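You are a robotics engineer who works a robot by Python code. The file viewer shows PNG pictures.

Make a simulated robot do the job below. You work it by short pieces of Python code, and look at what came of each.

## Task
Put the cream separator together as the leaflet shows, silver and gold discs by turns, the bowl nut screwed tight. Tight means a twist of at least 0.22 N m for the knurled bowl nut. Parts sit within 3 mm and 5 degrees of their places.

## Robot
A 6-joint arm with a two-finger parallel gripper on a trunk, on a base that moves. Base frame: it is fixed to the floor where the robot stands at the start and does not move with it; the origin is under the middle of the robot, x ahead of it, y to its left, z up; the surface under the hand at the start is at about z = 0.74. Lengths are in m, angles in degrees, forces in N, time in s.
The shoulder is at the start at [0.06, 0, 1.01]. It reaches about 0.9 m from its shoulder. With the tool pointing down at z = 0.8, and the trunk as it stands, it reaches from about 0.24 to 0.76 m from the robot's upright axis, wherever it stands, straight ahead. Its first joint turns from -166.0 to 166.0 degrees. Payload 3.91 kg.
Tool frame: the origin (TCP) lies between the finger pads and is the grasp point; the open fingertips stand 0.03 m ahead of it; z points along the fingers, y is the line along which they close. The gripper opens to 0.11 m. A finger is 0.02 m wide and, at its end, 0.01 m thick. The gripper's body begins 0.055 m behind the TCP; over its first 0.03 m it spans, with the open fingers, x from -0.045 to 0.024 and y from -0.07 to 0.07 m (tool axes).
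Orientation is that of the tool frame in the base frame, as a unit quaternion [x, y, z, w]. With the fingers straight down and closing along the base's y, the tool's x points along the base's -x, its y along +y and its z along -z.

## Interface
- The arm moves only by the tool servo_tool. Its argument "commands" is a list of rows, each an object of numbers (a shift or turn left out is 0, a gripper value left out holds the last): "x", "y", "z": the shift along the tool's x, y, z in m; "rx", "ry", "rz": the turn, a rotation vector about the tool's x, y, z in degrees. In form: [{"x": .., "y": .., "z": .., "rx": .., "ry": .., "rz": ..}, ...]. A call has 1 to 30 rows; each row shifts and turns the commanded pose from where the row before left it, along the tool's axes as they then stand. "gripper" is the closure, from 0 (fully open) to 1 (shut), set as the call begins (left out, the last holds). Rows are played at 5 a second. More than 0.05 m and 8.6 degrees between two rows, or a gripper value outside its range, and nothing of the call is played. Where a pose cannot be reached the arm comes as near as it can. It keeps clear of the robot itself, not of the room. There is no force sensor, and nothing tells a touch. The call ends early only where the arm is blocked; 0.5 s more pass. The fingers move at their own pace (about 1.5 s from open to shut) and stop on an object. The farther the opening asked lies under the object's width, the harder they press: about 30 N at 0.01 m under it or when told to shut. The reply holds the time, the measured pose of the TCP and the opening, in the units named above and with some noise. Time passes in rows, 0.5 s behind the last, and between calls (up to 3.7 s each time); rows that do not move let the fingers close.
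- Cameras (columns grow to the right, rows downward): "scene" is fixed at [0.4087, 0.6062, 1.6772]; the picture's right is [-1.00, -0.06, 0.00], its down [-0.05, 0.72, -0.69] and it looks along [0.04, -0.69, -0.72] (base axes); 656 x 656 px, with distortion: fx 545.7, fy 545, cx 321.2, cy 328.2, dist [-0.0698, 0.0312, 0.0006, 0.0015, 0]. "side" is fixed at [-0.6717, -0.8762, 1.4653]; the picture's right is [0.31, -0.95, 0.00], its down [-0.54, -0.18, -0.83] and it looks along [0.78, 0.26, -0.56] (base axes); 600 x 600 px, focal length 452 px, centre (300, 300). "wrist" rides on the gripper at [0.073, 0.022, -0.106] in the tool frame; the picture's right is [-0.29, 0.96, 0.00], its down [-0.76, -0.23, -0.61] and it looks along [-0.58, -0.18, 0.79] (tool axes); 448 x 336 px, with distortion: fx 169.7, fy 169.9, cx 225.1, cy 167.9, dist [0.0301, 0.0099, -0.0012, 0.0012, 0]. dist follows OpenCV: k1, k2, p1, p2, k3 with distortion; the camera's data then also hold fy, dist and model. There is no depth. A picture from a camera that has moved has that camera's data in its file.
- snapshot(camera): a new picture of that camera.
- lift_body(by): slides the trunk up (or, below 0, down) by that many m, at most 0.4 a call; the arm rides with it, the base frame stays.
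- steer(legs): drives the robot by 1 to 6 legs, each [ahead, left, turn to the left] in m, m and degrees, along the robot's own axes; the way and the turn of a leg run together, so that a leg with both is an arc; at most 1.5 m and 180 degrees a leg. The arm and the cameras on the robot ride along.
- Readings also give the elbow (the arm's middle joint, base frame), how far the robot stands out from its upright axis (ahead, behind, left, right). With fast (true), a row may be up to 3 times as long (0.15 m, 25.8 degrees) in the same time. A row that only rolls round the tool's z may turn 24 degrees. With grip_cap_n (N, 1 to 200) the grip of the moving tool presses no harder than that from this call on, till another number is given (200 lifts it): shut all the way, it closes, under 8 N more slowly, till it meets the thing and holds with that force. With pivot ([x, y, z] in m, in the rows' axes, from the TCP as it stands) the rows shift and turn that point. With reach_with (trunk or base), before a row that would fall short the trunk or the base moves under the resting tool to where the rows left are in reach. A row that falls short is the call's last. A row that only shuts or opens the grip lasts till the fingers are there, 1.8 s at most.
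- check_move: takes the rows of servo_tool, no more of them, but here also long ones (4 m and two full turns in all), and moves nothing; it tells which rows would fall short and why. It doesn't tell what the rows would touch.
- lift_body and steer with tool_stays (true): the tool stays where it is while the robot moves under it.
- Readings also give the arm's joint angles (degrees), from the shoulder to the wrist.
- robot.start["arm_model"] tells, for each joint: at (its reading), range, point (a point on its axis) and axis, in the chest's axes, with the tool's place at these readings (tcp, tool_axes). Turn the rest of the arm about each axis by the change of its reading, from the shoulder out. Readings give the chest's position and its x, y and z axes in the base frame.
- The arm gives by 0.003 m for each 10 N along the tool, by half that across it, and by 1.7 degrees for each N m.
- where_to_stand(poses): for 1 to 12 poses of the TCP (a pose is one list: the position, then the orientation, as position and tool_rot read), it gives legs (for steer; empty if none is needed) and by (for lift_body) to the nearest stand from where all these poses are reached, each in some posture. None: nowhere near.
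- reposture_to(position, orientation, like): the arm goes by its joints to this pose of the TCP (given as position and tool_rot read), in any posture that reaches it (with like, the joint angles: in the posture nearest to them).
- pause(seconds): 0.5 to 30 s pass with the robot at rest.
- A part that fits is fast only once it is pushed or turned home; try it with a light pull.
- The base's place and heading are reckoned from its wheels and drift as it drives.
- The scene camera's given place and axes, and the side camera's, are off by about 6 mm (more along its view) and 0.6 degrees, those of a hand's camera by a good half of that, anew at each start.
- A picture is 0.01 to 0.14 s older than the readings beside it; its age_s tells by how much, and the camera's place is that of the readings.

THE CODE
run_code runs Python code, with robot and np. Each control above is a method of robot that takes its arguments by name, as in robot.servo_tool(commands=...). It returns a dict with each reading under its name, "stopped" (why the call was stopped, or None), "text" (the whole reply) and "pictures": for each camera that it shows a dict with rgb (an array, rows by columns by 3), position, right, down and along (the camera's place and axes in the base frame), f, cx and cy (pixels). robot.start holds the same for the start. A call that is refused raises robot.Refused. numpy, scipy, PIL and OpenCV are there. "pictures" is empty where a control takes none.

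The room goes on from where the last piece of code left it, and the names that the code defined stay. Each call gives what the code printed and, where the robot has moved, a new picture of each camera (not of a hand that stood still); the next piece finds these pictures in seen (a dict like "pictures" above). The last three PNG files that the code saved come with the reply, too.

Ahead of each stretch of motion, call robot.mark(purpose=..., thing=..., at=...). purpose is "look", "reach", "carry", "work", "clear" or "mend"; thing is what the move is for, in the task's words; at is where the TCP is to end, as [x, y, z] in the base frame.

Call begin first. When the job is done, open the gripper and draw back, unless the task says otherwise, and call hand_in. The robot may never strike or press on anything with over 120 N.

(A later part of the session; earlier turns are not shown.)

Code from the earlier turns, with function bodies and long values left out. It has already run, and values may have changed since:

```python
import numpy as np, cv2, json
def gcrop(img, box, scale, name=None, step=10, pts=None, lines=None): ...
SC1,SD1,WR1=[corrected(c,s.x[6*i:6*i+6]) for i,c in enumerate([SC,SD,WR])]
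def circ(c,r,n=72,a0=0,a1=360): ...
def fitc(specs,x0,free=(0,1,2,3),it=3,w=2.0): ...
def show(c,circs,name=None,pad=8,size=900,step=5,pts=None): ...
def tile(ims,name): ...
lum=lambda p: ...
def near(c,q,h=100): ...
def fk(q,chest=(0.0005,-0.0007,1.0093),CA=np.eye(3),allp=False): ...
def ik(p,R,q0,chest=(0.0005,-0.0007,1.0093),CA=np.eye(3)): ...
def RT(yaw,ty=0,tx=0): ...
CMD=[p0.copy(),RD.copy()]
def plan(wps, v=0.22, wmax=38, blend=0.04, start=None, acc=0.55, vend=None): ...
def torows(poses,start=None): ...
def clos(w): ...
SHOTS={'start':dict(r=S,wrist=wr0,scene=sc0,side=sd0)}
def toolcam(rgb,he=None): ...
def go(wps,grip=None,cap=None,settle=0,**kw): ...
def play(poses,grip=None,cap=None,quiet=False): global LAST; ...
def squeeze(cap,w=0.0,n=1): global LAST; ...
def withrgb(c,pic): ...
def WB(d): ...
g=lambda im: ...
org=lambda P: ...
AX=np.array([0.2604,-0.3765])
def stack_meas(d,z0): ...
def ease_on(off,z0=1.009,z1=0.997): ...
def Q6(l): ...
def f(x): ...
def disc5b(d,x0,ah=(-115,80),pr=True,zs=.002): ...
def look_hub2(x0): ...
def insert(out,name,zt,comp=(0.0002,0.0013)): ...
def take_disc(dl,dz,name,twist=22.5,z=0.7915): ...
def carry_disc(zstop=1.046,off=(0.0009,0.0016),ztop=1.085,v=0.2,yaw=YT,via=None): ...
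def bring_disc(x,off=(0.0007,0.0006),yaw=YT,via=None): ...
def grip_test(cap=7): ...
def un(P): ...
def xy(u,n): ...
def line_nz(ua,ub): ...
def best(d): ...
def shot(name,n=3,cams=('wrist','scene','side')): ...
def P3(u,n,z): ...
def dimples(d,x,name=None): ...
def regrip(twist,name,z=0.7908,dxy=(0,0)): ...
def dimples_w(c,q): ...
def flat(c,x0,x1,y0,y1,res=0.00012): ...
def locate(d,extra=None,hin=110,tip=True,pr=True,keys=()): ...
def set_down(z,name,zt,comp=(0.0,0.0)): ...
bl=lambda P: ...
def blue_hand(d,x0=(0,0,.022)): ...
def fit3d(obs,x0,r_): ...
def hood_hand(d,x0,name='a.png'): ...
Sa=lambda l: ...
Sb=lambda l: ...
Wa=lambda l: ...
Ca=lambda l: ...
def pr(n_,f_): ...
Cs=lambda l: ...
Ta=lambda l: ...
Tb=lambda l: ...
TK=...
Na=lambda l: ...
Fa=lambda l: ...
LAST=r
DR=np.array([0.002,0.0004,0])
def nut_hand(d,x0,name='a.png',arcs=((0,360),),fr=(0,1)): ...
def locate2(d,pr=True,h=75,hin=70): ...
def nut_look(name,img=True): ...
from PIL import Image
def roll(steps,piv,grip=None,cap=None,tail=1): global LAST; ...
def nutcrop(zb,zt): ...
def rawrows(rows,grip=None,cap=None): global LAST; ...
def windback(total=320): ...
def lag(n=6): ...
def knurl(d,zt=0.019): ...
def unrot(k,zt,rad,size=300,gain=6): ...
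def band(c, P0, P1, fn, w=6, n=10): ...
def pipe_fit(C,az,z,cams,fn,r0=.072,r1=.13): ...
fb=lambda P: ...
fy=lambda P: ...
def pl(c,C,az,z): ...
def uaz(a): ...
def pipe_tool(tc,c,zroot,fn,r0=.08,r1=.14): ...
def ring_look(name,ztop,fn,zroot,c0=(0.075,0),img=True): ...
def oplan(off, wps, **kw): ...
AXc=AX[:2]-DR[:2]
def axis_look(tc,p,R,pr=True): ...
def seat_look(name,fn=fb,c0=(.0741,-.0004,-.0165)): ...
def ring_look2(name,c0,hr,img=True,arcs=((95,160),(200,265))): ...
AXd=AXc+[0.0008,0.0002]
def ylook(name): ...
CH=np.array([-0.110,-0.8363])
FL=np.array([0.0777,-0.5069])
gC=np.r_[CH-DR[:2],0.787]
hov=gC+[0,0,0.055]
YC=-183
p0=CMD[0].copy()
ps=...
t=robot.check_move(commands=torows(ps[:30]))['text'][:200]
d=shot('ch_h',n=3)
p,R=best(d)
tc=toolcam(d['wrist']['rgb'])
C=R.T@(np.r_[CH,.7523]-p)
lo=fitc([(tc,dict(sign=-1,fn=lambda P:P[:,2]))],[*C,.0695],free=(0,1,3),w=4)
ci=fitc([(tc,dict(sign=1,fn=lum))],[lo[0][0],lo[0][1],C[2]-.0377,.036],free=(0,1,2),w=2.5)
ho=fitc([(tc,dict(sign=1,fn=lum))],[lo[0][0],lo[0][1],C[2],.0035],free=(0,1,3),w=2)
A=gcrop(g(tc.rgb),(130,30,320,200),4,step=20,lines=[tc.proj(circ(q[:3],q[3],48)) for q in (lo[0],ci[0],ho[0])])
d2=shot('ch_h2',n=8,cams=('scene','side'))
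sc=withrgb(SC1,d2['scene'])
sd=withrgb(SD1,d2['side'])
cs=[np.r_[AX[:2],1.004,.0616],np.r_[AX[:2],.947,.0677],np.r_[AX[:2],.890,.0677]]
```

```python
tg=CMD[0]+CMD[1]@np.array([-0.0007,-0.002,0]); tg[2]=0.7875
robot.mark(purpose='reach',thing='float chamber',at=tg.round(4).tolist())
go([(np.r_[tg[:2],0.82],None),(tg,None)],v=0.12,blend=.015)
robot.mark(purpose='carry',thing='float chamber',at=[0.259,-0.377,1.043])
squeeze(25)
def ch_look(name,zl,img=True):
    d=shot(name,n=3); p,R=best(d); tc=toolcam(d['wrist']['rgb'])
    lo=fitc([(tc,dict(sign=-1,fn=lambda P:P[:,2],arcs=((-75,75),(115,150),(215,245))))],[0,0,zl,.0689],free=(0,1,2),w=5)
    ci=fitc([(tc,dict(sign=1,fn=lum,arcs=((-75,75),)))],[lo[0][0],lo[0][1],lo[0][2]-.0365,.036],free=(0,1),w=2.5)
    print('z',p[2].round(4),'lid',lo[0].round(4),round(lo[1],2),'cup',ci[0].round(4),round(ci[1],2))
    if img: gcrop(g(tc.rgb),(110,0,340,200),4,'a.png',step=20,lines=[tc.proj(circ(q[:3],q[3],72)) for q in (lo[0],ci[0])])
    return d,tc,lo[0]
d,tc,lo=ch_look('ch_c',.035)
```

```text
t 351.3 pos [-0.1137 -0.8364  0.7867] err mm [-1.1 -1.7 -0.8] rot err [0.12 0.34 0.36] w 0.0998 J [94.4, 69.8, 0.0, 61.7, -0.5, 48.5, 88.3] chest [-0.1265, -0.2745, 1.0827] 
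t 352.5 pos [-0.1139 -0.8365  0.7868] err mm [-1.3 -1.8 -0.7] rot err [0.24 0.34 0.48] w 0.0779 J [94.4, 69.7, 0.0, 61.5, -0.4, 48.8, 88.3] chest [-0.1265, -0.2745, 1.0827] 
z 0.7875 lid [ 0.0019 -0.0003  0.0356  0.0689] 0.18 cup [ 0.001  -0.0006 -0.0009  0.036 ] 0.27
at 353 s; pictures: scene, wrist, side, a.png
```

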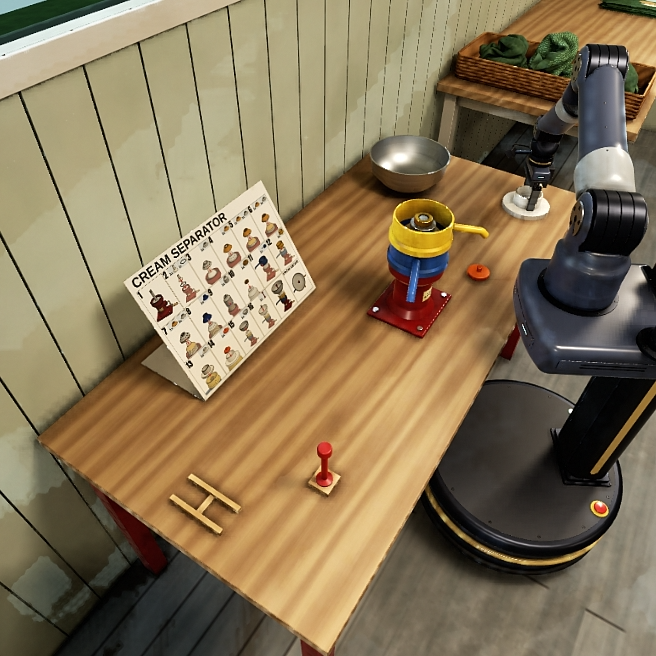

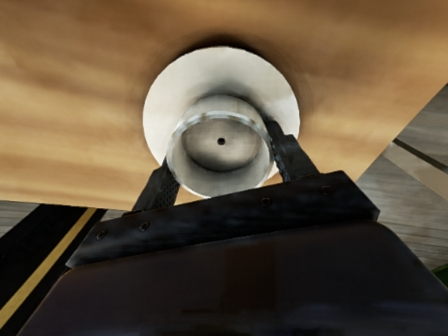

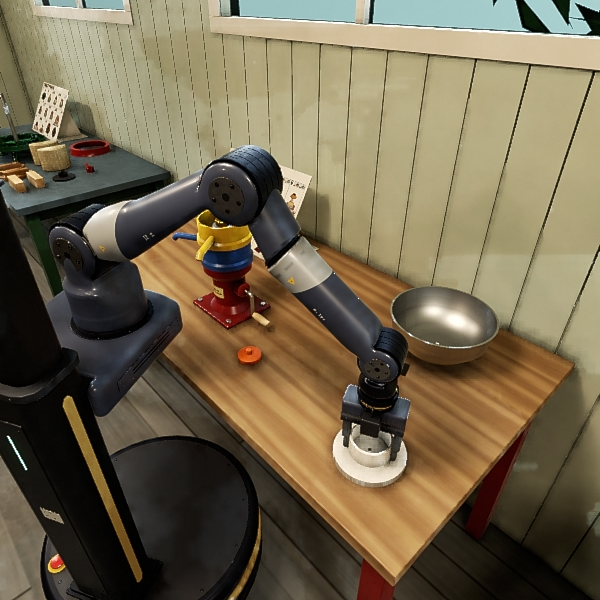

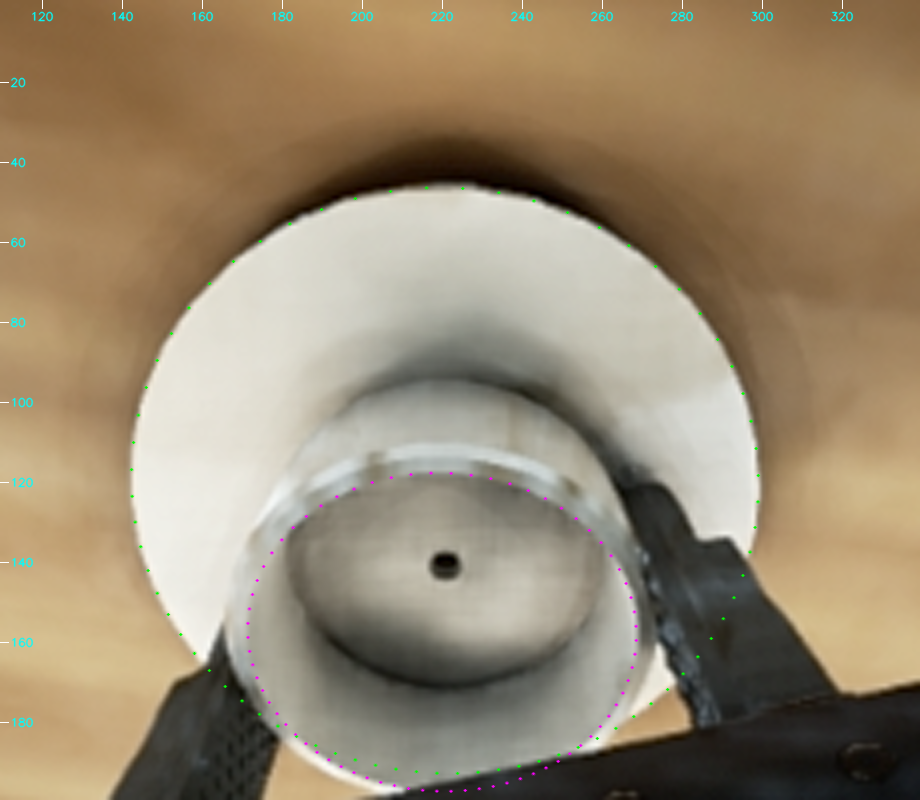

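```python
OFFC=np.array([0.002,-0.0003,0.0488])
c0=CMD[0]+CMD[1]@OFFC
ps=oplan(OFFC,[(c0+[0,0,.08],None),(np.r_[c0[:2]*.45+AXd*.55,1.04],RT(-150)),(np.r_[AXd,1.05],RT(-122)),(np.r_[AXd,1.012],RT(-122))],v=0.22,wmax=39,blend=.05,vend=(.08,.03))
print(np.array([np.r_[np.linalg.norm((q+Q@OFFC)[:2]-AXc),(q+Q@OFFC)[2]] for q,Q in ps]).round(3).tolist())
t=robot.check_move(commands=torows(ps[:30]))['text'][:300]; print(t)
if t.startswith('every'):
    play(ps+[ps[-1]])
    d,tc,lo=ch_look('ch_p',.0356,img=False)
    p,R=best(d); print('lid centre - axis',((p+R@lo[:3])[:2]-AX[:2])*1000)
    w=WB(d)
    gcrop(g(tc.rgb),(110,0,340,200),4,'a.png',step=20,lines=[tc.proj(circ(lo[:3],lo[3],72)),w.proj(circ([*AX[:2],.958],.0677,72)),w.proj(circ([*AX[:2],.901],.0677,72))])
    d2=shot('ch_p2',n=8,cams=('scene','side')); sc=withrgb(SC1,d2['scene']); sd=withrgb(SD1,d2['side'])
    cs=[np.r_[AX[:2],1.004,.063],np.r_[AX[:2],p[2]-.0356,.0689],np.r_[AX[:2],p[2]-.0488,.0689]]
    tile([show(sd,cs,size=700),show(sc,cs,size=700)],'b.png')
```

```text
rows 21 max step 0.0427 4.5
[[0.588, 0.758], [0.586, 0.796], [0.569, 0.829], [0.536, 0.854], [0.5, 0.879], [0.465, 0.903], [0.43, 0.927], [0.395, 0.951], [0.359, 0.975], [0.324, 0.999], [0.288, 1.022], [0.25, 1.037], [0.209, 1.042], [0.166, 1.044], [0.123, 1.045], [0.081, 1.047], [0.038, 1.049], [0.006, 1.046], [0.001, 1.035], [0.001, 1.019], [0.001, 1.012]]
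every row is in reach
t 357.7 pos [ 0.2551 -0.3795  1.062 ] err mm [-3.3 -0.9  1.2] rot err [ 0.4   0.22 -0.1 ] w 0.0779 J [18.2, 13.3, 0.0, 103.5, 0.2, 63.4, 103.6] chest [-0.1271, -0.2728, 1.0834] 
z 1.0616 lid [ 0.0019 -0.0003  0.0355  0.0689] 0.36 cup [ 0.0009 -0.0007 -0.001   0.036 ] 0.19
lid centre - axis [-2.39908025 -0.86875315]
at 358 s; pictures: scene, wrist, side, a.png, b.png
```

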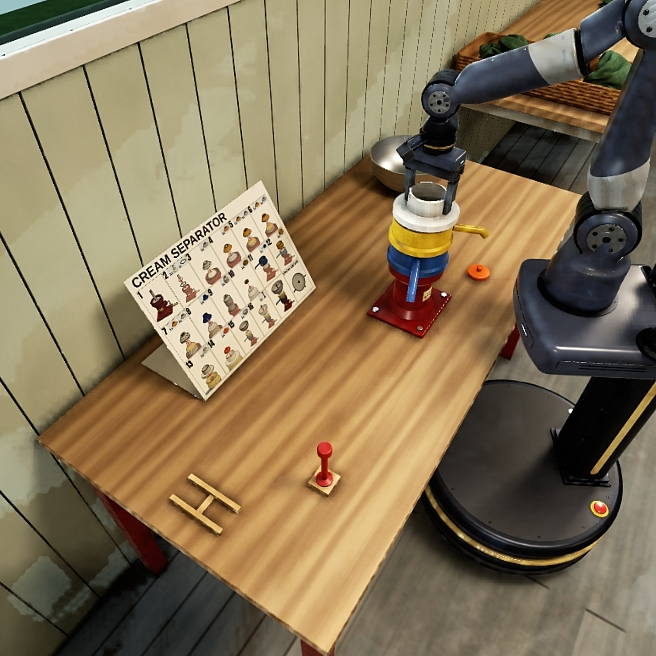

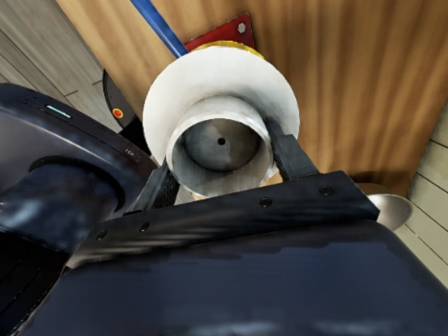

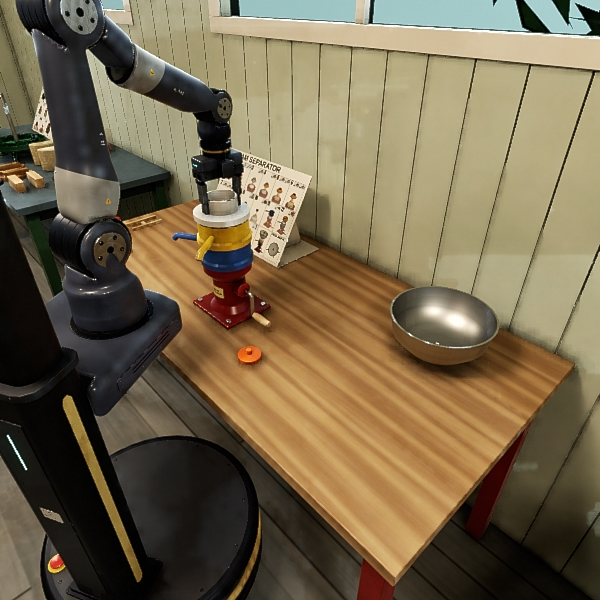

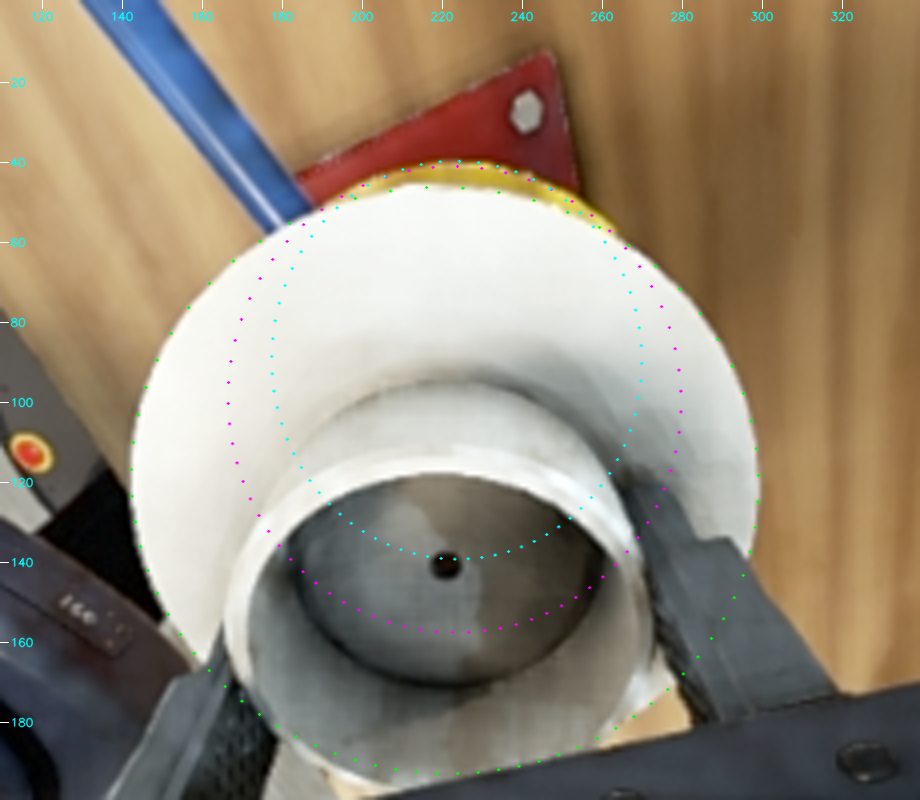

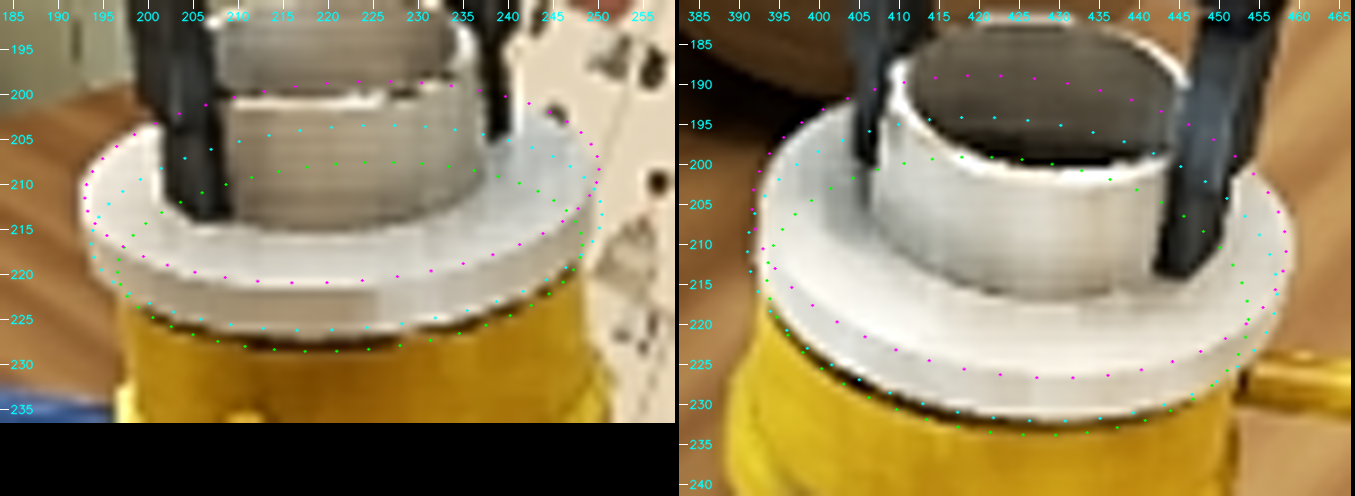

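```python
t1=CMD[0]+[0.0019,0.0006,0]
go([(np.r_[t1[:2],1.056],None),(np.r_[t1[:2],1.0475],None)],v=0.025,blend=.002,settle=1)
def ch_look2(name):
    d,tc,lo=ch_look(name,.0356,img=False)
    p,R=best(d); print('lid centre - axis',(((p+R@lo[:3])[:2]-AX[:2])*1000).round(1),'lid top z',(p+R@lo[:3])[2].round(4))
    ys=fitc([(tc,dict(sign=-1,fn=lambda P:P[:,1],arcs=((-25,35),)))],[*(R.T@(np.r_[AX[:2],.958]-p)),.0689],free=(0,),w=3); print('yellow skirt in tool',ys[0].round(4),ys[1])
    return d
d=ch_look2('ch_p3')
```

```text
t 358.7 pos [ 0.2586 -0.378   1.0475] err mm [-1.7 -0.   0. ] rot err [ 0.36  0.07 -0.1 ] w 0.0779 J [17.8, 14.9, 0.0, 104.4, 0.2, 60.9, 104.0] chest [-0.127, -0.2727, 1.0834] 
z 1.0477 lid [ 0.002  -0.0002  0.0355  0.0689] 0.38 cup [ 0.0009 -0.0008 -0.001   0.036 ] 0.2
lid centre - axis [1.4 1.1] lid top z 1.0122
yellow skirt in tool [ 0.001  -0.0006  0.0897  0.0689] 0.751991562208238
at 359 s; pictures: scene, wrist, side
```

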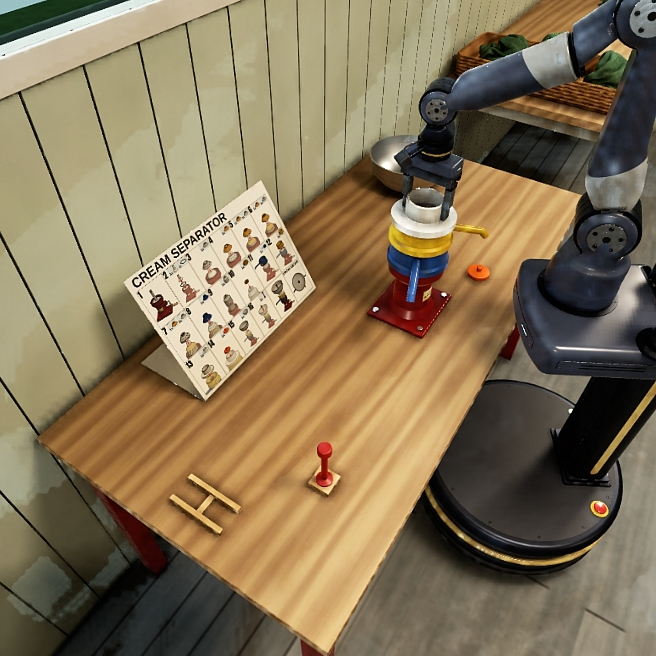

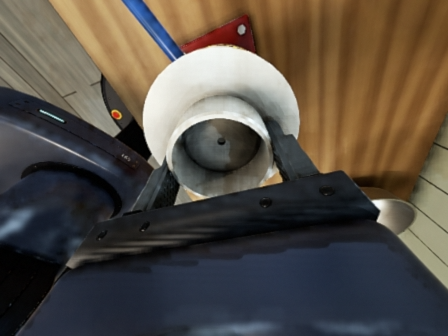

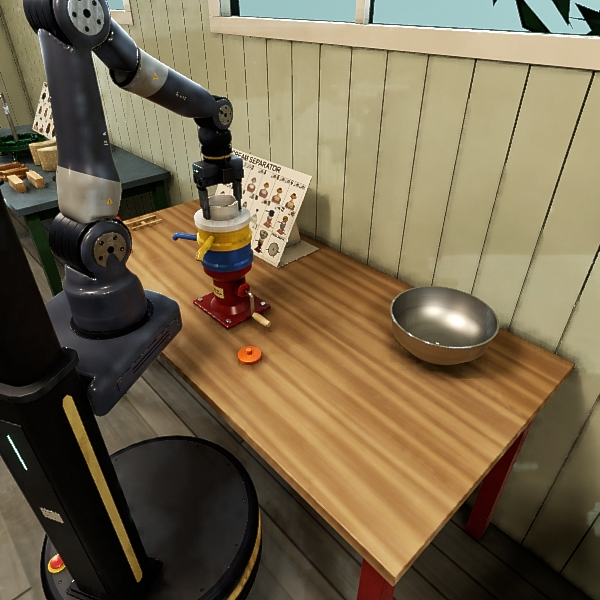

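```python
t1=CMD[0]+[-0.0008,-0.0006,0]
go([(np.r_[t1[:2],1.0405],None)],v=0.02,settle=1)
d=ch_look2('ch_p4')
d2=shot('ch_p5',n=8,cams=('scene','side')); sc=withrgb(SC1,d2['scene']); sd=withrgb(SD1,d2['side'])
cs=[np.r_[AX[:2],1.0075,.0689],np.r_[AX[:2],.9945,.0689],np.r_[AX[:2],.947,.0689]]
tile([show(sd,cs,size=700),show(sc,cs,size=700)],'b.png')
```

```text
t 359.3 pos [ 0.2593 -0.3775  1.044 ] err mm [-0.2  1.1  3.5] rot err [ 0.04  0.16 -0.1 ] w 0.0779 J [17.8, 15.1, 0.0, 104.6, 0.0, 60.4, 104.1] chest [-0.1275, -0.2723, 1.0837] 
z 1.0448 lid [ 0.0018 -0.0003  0.0354  0.0689] 0.34 cup [ 0.001  -0.0007 -0.0011  0.036 ] 0.15
lid centre - axis [1.  0.5] lid top z 1.0094
yellow skirt in tool [ 0.0018 -0.0008  0.0868  0.0689] 0.608230815146339
at 359 s; pictures: scene, wrist, side, b.png
```

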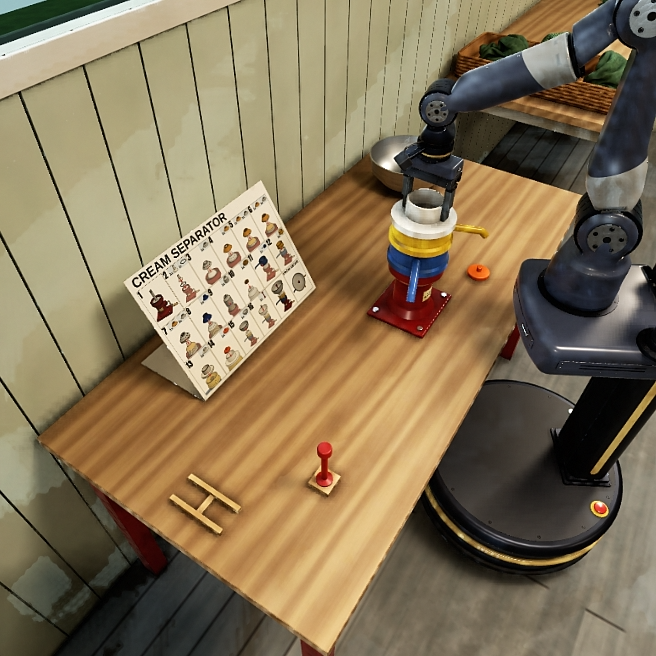

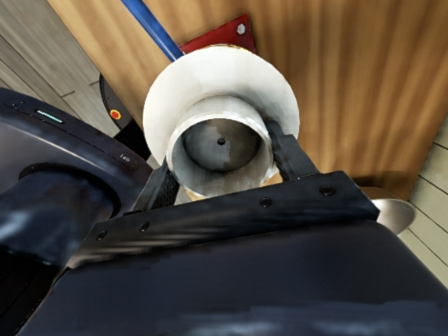

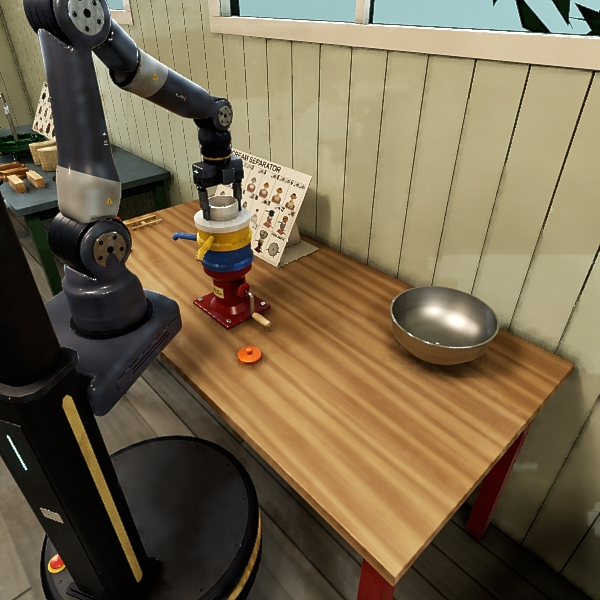

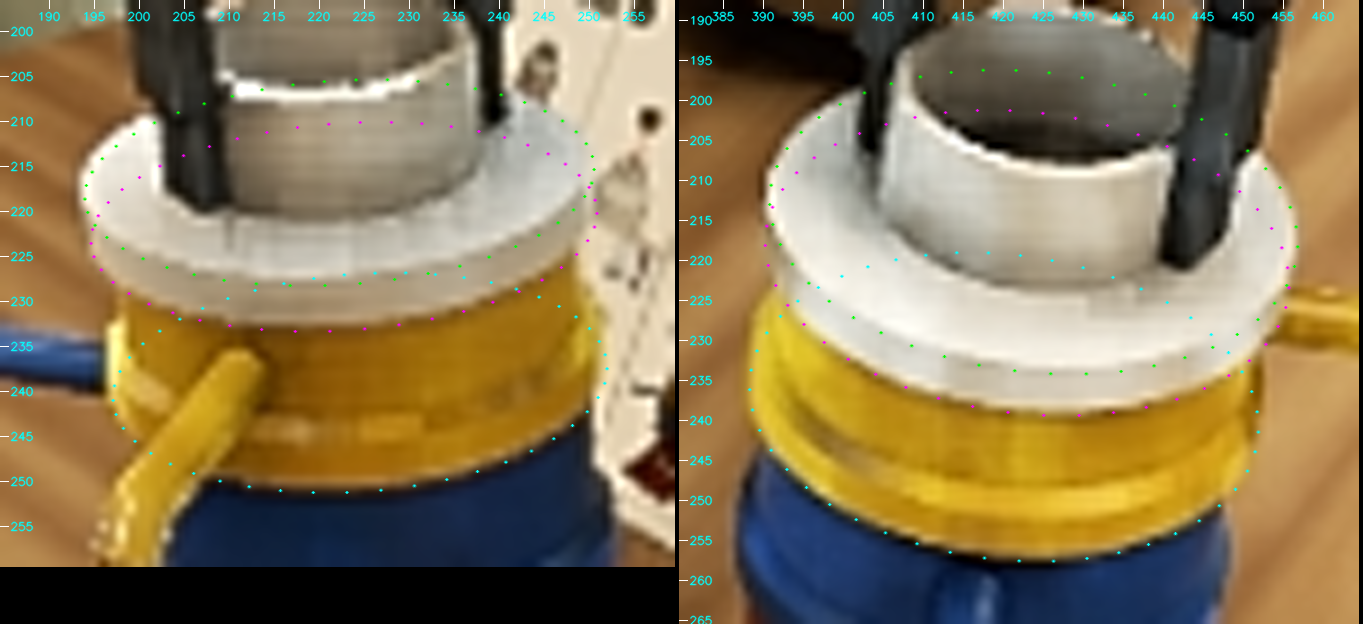

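```python
gcrop(g(sd.rgb),(384,278,508,376),9,'a.png',step=10,lines=[sd.proj(circ(TK[:3],TK[3],72))])
gcrop(g(sc.rgb),(362,128,460,200),11,'b.png',step=10,lines=[sc.proj(circ(TK[:3],TK[3],72))])
w=WB(SHOTS['bs_h']); w2=WB(SHOTS['nut_j'])
tile([gcrop(g(w.rgb),(0,40,120,270),4,step=20,lines=[w.proj(circ(TK[:3],TK[3],72))]),gcrop(g(w2.rgb),(0,150,120,260),6,step=20,lines=[w2.proj(circ(TK[:3],TK[3],72))])],'c.png')
```

```text
at 359 s; pictures: a.png, b.png, c.png
```

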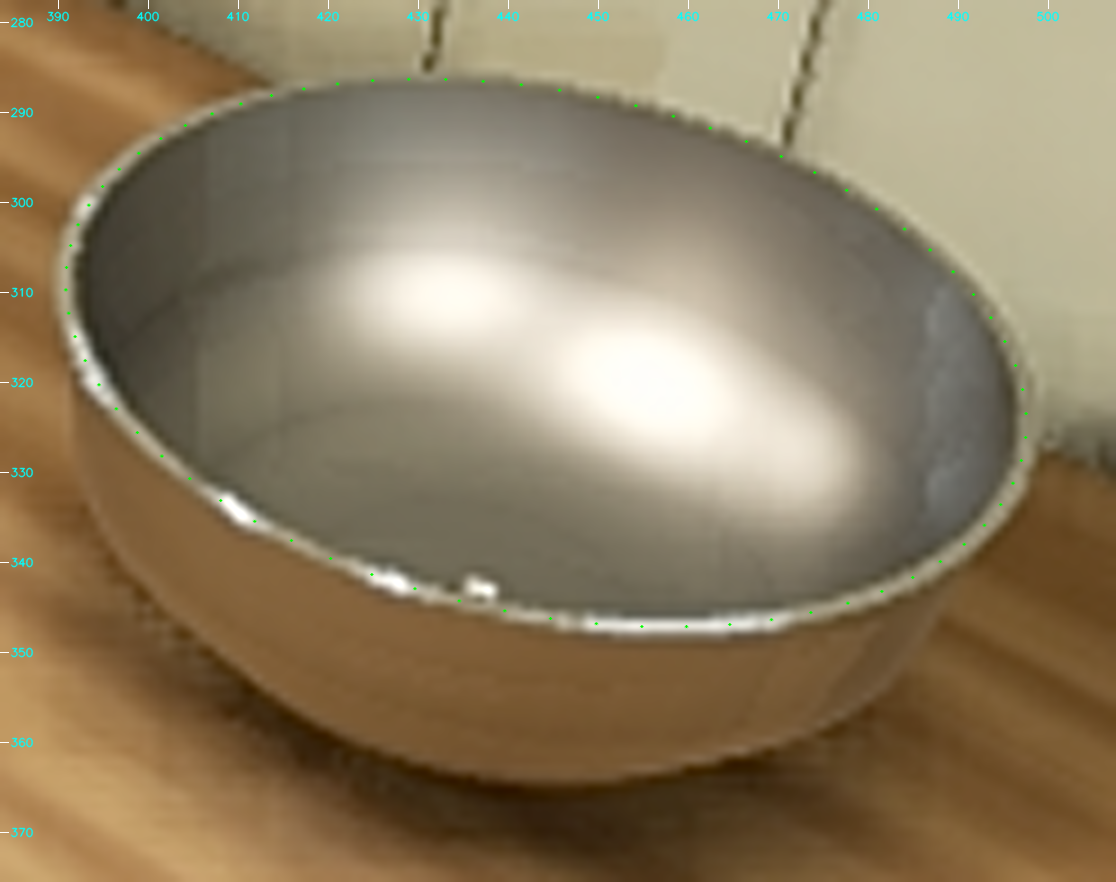

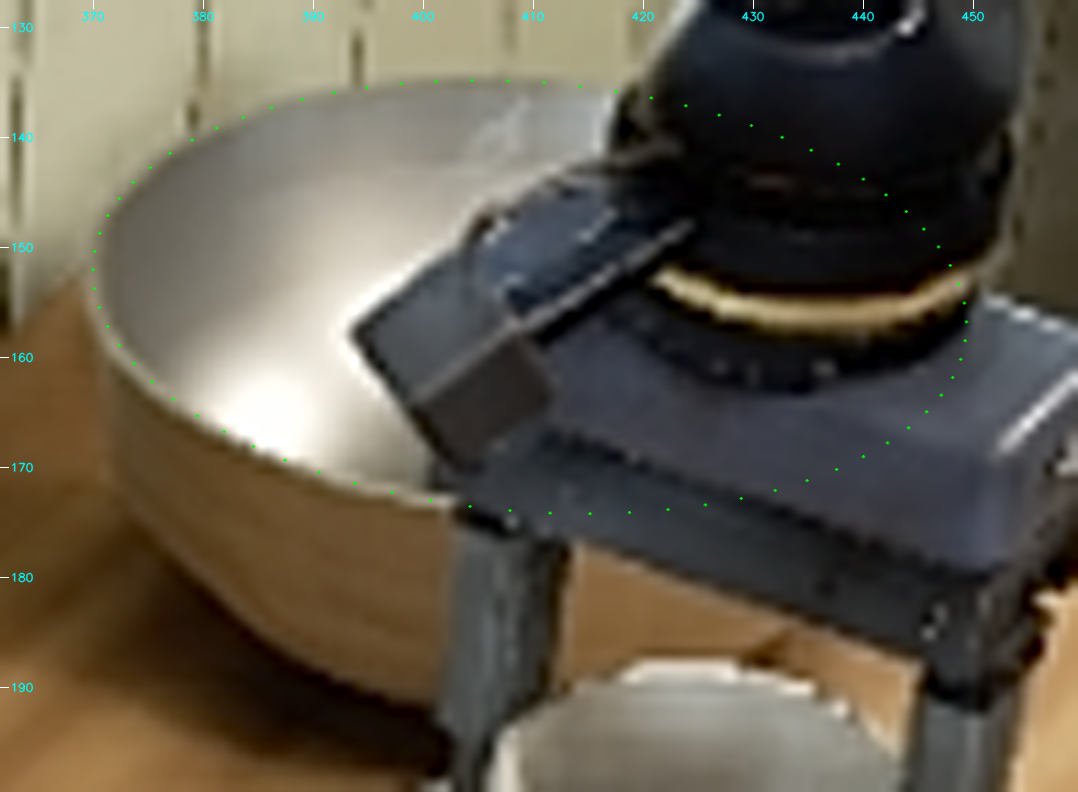

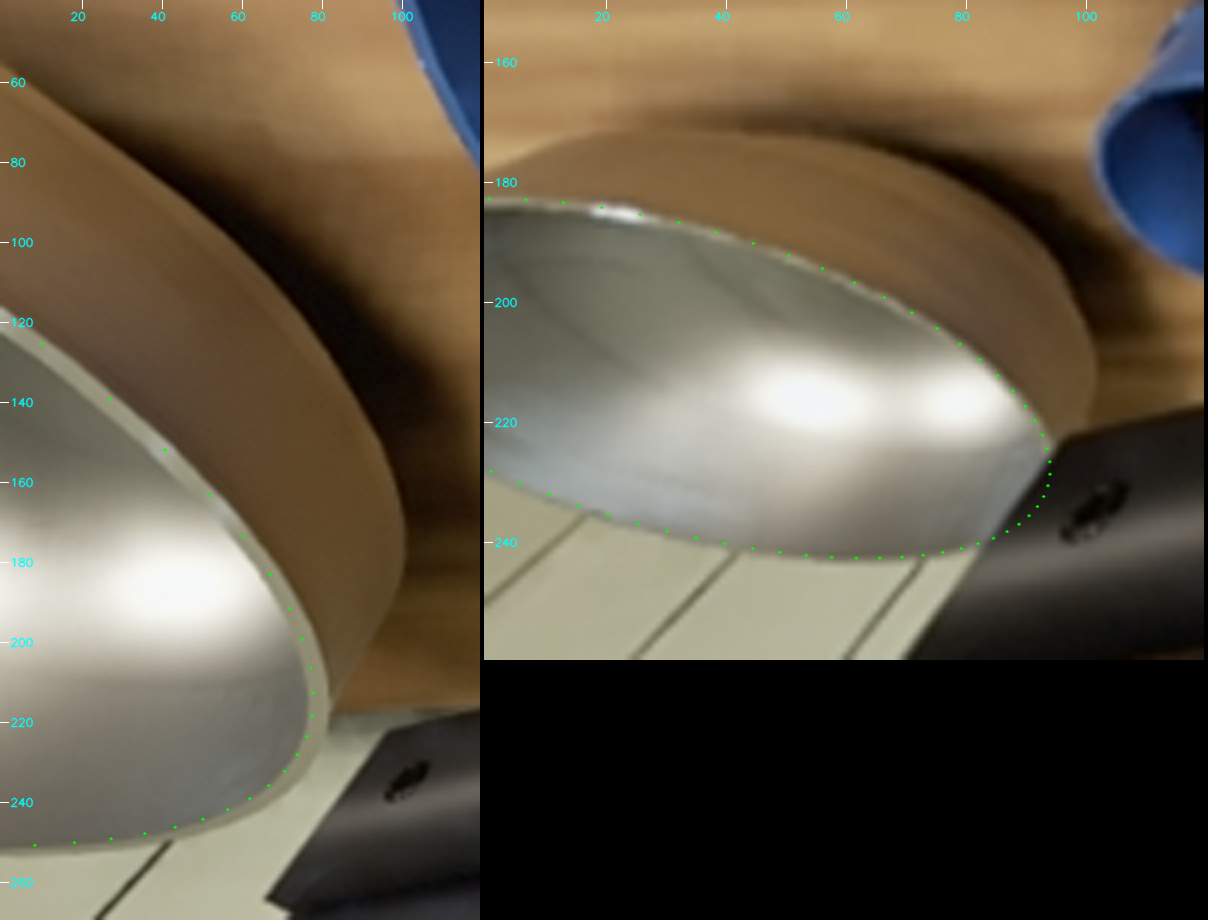

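```python
silw=np.array([(0,56),(20,67.5),(40,82),(60,100),(80,124),(88,136),(95,149),(99,160),(101,174),(99.5,185),(96,194),(93,199.5),(90,204),(86.5,210),(83,215)],float)
sils=np.array([(391.5,322),(391.8,327),(392.5,332),(395.5,339),(402,346.5),(410,353),(422,361),(433,364),(445,365),(458,363.5),(470,360),(480,354),(486,348),(490,343)],float)
tw=fitc([(w,dict(sign=-1,fn=lambda P:P[:,2],arcs=near(w,TK,45)))],[*TK[:3],.121],free=(0,1),w=4); print(tw[0],tw[1])
for c,s,C0 in ((w,silw,tw[0]),(sd,sils,TK)):
    print([ (round(z,3), round(np.linalg.norm(c.onz(s,z)[:,:2]-C0[:2],axis=1).min(),4)) for z in np.arange(.845,.745,-.01)])
cr=np.array([(397,315),(401,311.5),(405,309.2),(410,307.3),(415,306.3)],float)
cr2=np.array([(409,329),(414,325),(420,322.6),(426,321.8)],float)
for cc in (cr,cr2):
    for z in np.arange(.76,.82,.01): 
        r_=np.linalg.norm(sd.onz(cc,z)[:,:2]-TK[:2],axis=1); print(round(z,3),r_.round(4))
```

```text
[ 0.24775023 -0.93253516  0.84544412  0.121     ] 0.06990713467627421
[(np.float64(0.845), np.float64(0.1219)), (np.float64(0.835), np.float64(0.1174)), (np.float64(0.825), np.float64(0.1156)), (np.float64(0.815), np.float64(0.1144)), (np.float64(0.805), np.float64(0.1133)), (np.float64(0.795), np.float64(0.111)), (np.float64(0.785), np.float64(0.1034)), (np.float64(0.775), np.float64(0.0951)), (np.float64(0.765), np.float64(0.0859)), (np.float64(0.755), np.float64(0.0767))]
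[(np.float64(0.845), np.float64(0.1281)), (np.float64(0.835), np.float64(0.1226)), (np.float64(0.825), np.float64(0.1181)), (np.float64(0.815), np.float64(0.1149)), (np.float64(0.805), np.float64(0.1124)), (np.float64(0.795), np.float64(0.1089)), (np.float64(0.785), np.float64(0.1034)), (np.float64(0.775), np.float64(0.0952)), (np.float64(0.765), np.float64(0.086)), (np.float64(0.755), np.float64(0.0756))]
0.76 [0.1361 0.1431 0.1479 0.1521 0.1542]
0.77 [0.1273 0.1326 0.1363 0.1395 0.1407]
0.78 [0.1194 0.1229 0.1253 0.1272 0.1276]
0.79 [0.1129 0.1143 0.1151 0.1157 0.115 ]
0.8 [0.1078 0.1068 0.106  0.1049 0.103 ]
0.81 [0.1044 0.101  0.0983 0.0952 0.0918]
0.76 [0.0774 0.0803 0.0828 0.0832]
0.77 [0.0725 0.0718 0.0717 0.0706]
0.78 [0.0699 0.0652 0.0618 0.0586]
0.79 [0.0699 0.0609 0.0538 0.0477]
0.8 [0.0724 0.0597 0.0485 0.039 ]
0.81 [0.0773 0.0615 0.0469 0.0341]
at 359 s; pictures: none, as the robot has not moved
```

```python
ch=np.array(LAST['chest position']); q0=LAST['joint angles']
def Rtank(az,tilt=10): 
    R_=RT(az+90,0,0); s=np.sign(R_[:,1]@uaz(az))   # +1: tool y points outward
    return RT(az+90,0,s*tilt)
print(Rtank(115)[:,2],uaz(115))
for nm,p_,R_ in [('float',[.077,-.507,.782],RT(-170)),('float hov',[.077,-.507,.90],RT(-170)),('cup',[.26,-.377,1.06],RT(-125))]+[('tankpick%d'%a,np.r_[TK[:2],.835]+uaz(a)*.118,Rtank(a)) for a in (100,115,130)]+[('tankplace%d'%a,np.r_[AX[:2],1.14]+uaz(a)*.118,Rtank(a)) for a in (105,115,130,240,270)]+[('plug',[.4385,.108,.87],RT(-110)),('plug in',[.26,-.377,1.18],RT(-140)),('plug in hi',[.26,-.377,1.30],RT(-140))]:
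    q,e=ik(np.array(p_),R_,q0,ch); P=fk(q,ch,allp=True)[2]; print(nm,q,e,'elbow',P[3].round(3),'wrist',P[5].round(3))
sf=fitc([(sc,dict(sign=-1,fn=org,arcs=near(sc,FL,180))),(sd,dict(sign=-1,fn=org))],[*FL,.749,.028],w=2); print(sf[0],sf[1])
```

```text
[ 0.07338689 -0.1573787  -0.98480775] [-0.42261826  0.90630779  0.        ]
float [ 58.4  53.5   0.  121.2   0.    5.2 111.6] 0.0 elbow [ 0.076 -0.506  1.325] wrist [ 0.077 -0.507  0.987]
float hov [ 58.4  28.7   0.  124.    0.   27.2 111.6] 0.0 elbow [ 0.01  -0.399  1.418] wrist [ 0.077 -0.507  1.105]
cup [ 17.7  13.9   0.  103.2   0.   63.  107.3] 0.0 elbow [-0.012 -0.29   1.444] wrist [ 0.26  -0.377  1.265]
tankpick100 [ 60.6  67.2   0.   57.5  -4.6  46.  112.3] 0.0 elbow [ 0.092 -0.554  1.253] wrist [ 0.219 -0.78   1.037]
tankpick115 [64.5 66.3  0.  59.5 -0.1 44.2 90.6] 0.0 elbow [ 0.071 -0.562  1.258] wrist [ 0.181 -0.792  1.037]
tankpick130 [68.4 67.1  0.  57.7  4.4 45.8 68.8] 0.0 elbow [ 0.052 -0.573  1.253] wrist [ 0.147 -0.814  1.037]
tankplace105 [-6.900e+00  1.000e-01  0.000e+00  1.029e+02 -8.400e+00  7.570e+01
  1.720e+02] 8.22 elbow [-0.097 -0.276  1.448] wrist [ 0.222 -0.237  1.343]
tankplace115 [ -7.6  -4.1   0.  106.8  -9.9  74.5 165. ] 0.0 elbow [-0.123 -0.28   1.445] wrist [ 0.195 -0.237  1.342]
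tankplace130 [ -3.3 -10.2   0.  111.5  -8.4  72.9 145.4] 0.0 elbow [-0.161 -0.278  1.437] wrist [ 0.162 -0.259  1.342]
tankplace240 [ 43.4   8.7   0.   94.6   9.9  79.2 -15.5] 0.0 elbow [-0.049 -0.29   1.448] wrist [ 0.183 -0.51   1.342]
tankplace270 [ 38.2  19.6   0.   81.7   7.9  85.  -39.3] 0.0 elbow [ 0.006 -0.33   1.437] wrist [ 0.261 -0.53   1.342]
plug [-36.9  70.9   0.   41.7   0.   67.5 146.9] 0.0 elbow [ 0.2   -0.072  1.231] wrist [0.439 0.108 1.075]
plug in [ 17.7   6.7   0.   89.1   0.   84.2 122.3] 0.0 elbow [-0.055 -0.276  1.449] wrist [ 0.26  -0.377  1.385]
plug in hi [ 17.7   6.5   0.   68.9   0.  104.7 122.3] 0.0 elbow [-0.057 -0.276  1.449] wrist [ 0.26  -0.377  1.505]
[ 0.07605744 -0.50884349  0.74676262  0.03067473] 0.4704349056341759
at 359 s; pictures: none, as the robot has not moved
```

```python
robot.mark(purpose='clear',thing='float chamber',at=(CMD[0]+[0,0,.06]).round(4).tolist())
rawrows([dict(z=-0.003),dict(rz=0.)],grip=clos(0.098))
FL=np.array([0.0770,-0.5078]); gF=np.r_[FL-DR[:2],0.7815]; hov=gF+[0,0,0.035]; YF=-172
p0=CMD[0].copy()
ps=plan([(p0+[0,0,.075],None),(np.array([.12,-.515,1.09]),RT(-160)),(hov+[0,-.01,.13],RT(YF)),(hov,RT(YF))],v=0.23,wmax=41,blend=.04)
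t=robot.check_move(commands=torows(ps[:30]))['text'][:200]; print(len(ps),t)
print(np.array([q for q,Q in ps]).round(3).tolist())
```

```text
t 359.9 pos [ 0.2587 -0.3785  1.0434] err mm [-0.8  0.1 -0.1] rot err [ 0.04  0.16 -0.1 ] w 0.0979 J [17.9, 15.2, 0.0, 104.8, -0.1, 60.1, 104.0] chest [-0.1271, -0.2728, 1.0833] 
15 every row is in reach
[[0.259, -0.379, 1.061], [0.258, -0.38, 1.096], [0.243, -0.394, 1.114], [0.216, -0.421, 1.11], [0.188, -0.449, 1.104], [0.16, -0.476, 1.098], [0.133, -0.502, 1.09], [0.113, -0.515, 1.064], [0.099, -0.516, 1.024], [0.086, -0.517, 0.983], [0.077, -0.517, 0.941], [0.075, -0.515, 0.899], [0.075, -0.511, 0.856], [0.075, -0.509, 0.825], [0.075, -0.508, 0.816]]
at 360 s; pictures: scene, wrist, side
```

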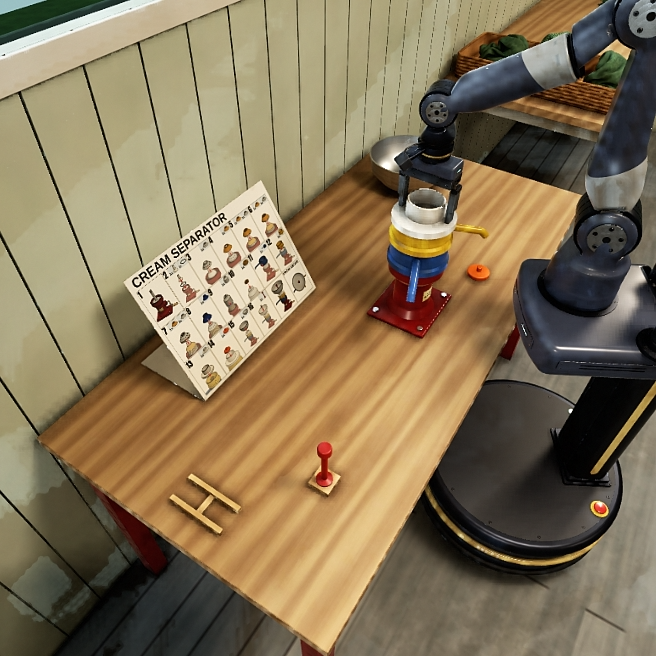

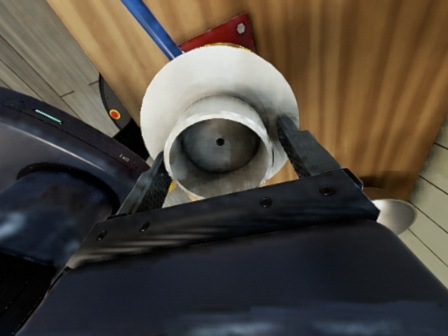

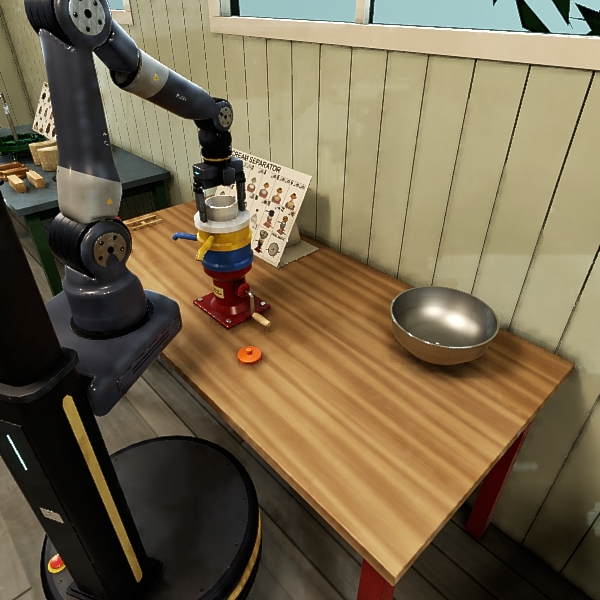

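```python
robot.mark(purpose='reach',thing='float',at=gF.round(4).tolist())
play(ps+[ps[-1]])
d=shot('fl_h',n=4); p,R=best(d); tc=toolcam(d['wrist']['rgb'])
C=R.T@(np.r_[FL,.749]-p); print(C,p-CMD[0])
fo=fitc([(tc,dict(sign=-1,fn=org))],[*C,.029],free=(0,1,3),w=4); print(fo[0].round(4),fo[1])
gcrop(g(tc.rgb),(185,90,265,165),12,'a.png',step=10,lines=[tc.proj(circ(fo[0][:3],fo[0][3],48)),tc.proj(circ(fo[0][:3]-[0,0,.014],.006,24)),tc.proj(circ(fo[0][:3],.006,24))]);
```

```text
t 363.3 pos [ 0.0728 -0.5086  0.8176] err mm [-2.2 -0.4  1.1] rot err [ 0.12 -0.11  0.38] w 0.0979 J [59.0, 45.9, 0.0, 123.4, 0.5, 10.8, 112.0] chest [-0.1273, -0.2733, 1.0834] 
[0.00183855 0.00091678 0.06876696] [-1.36813126e-05  8.78109707e-04  1.26650324e-03]
[0.0016 0.0015 0.0688 0.0289] 0.27802323453523686
at 363 s; pictures: scene, wrist, side, a.png
```

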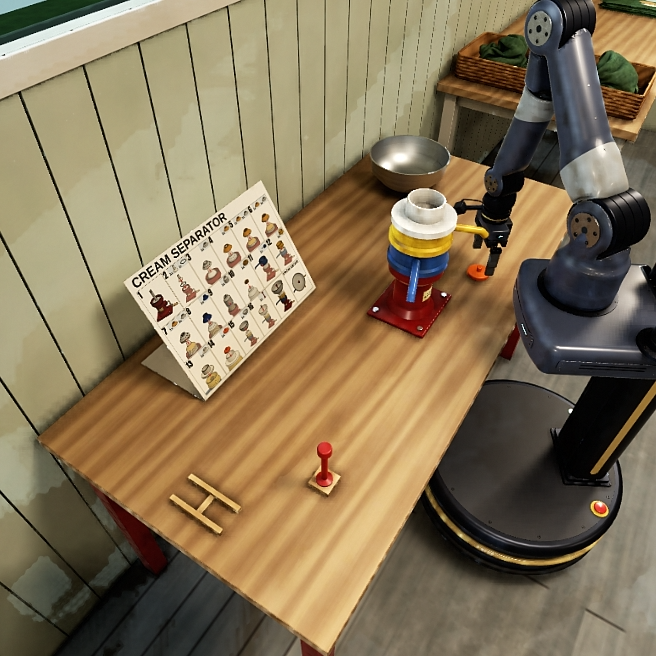

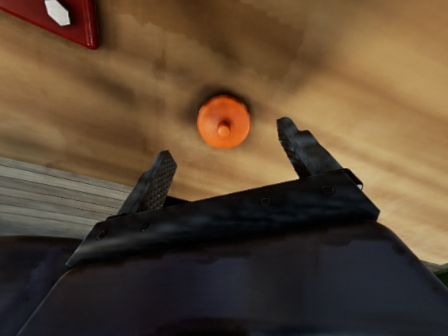

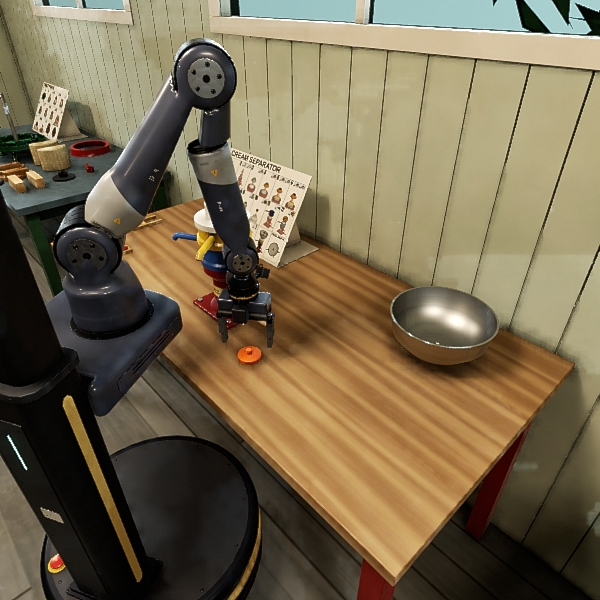

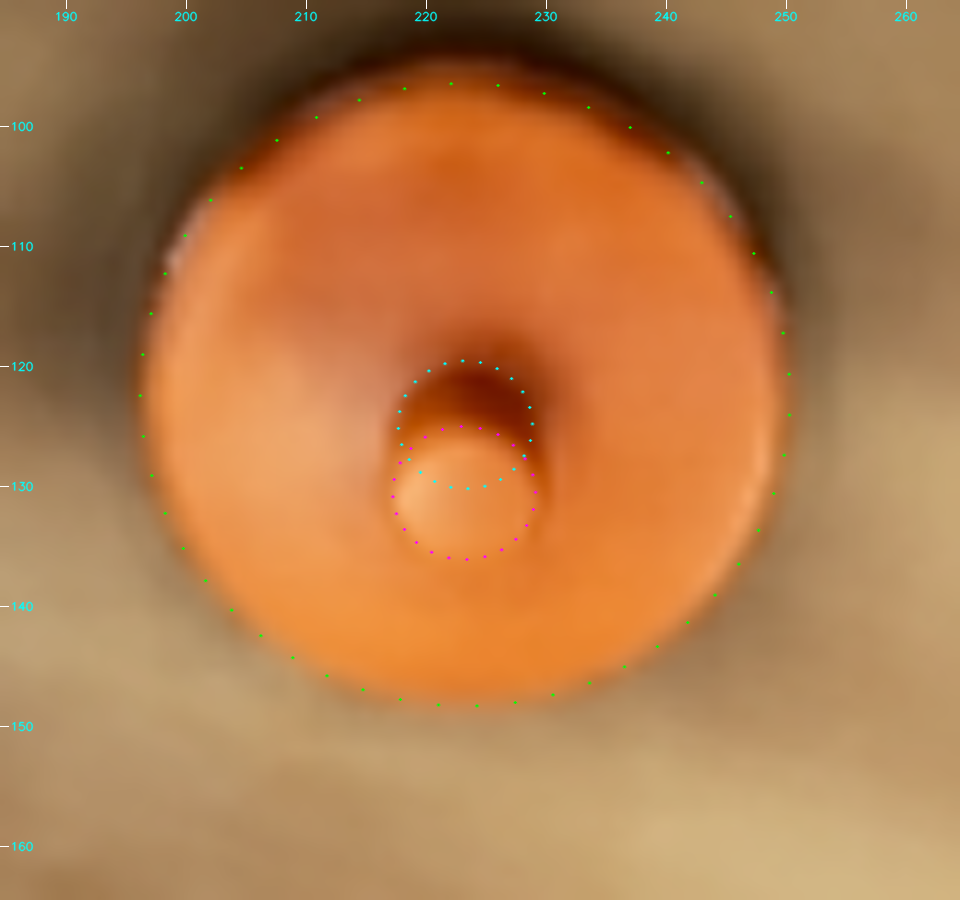

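```python
tg=CMD[0]+CMD[1]@np.array([0.0013,0.0012,0]); tg[2]=0.7835
robot.mark(purpose='reach',thing='float',at=tg.round(4).tolist())
go([(np.r_[tg[:2],0.80],None),(tg,None)],v=0.05,blend=.008,grip=clos(0.030),cap=15)
def fl_look(name,zf):
    d=shot(name,n=3); p,R=best(d); tc=toolcam(d['wrist']['rgb'])
    fo=fitc([(tc,dict(sign=-1,fn=org,arcs=((-60,60),(150,210))))],[0,0,zf,.0289],free=(0,1),w=4); print('z',p[2].round(4),fo[0].round(4),fo[1])
    gcrop(g(tc.rgb),(165,85,285,195),8,'a.png',step=10,lines=[tc.proj(circ(fo[0][:3],fo[0][3],48)),tc.proj(circ(fo[0][:3]-[0,0,.014],.006,24))])
    return d,tc,fo[0]
d,tc,fo=fl_look('fl_g',0.0345)
```

```text
t 364.6 pos [ 0.0761 -0.5098  0.785 ] err mm [-0.4 -0.6  1.5] rot err [0.22 0.13 0.15] w 0.0728 J [58.7, 52.9, 0.0, 121.2, 0.9, 6.2, 111.9] chest [-0.128, -0.2728, 1.083] 
z 0.7843 [0.0001 0.0006 0.0345 0.0289] 0.5881650251705944
at 366 s; pictures: scene, wrist, side, a.png
```

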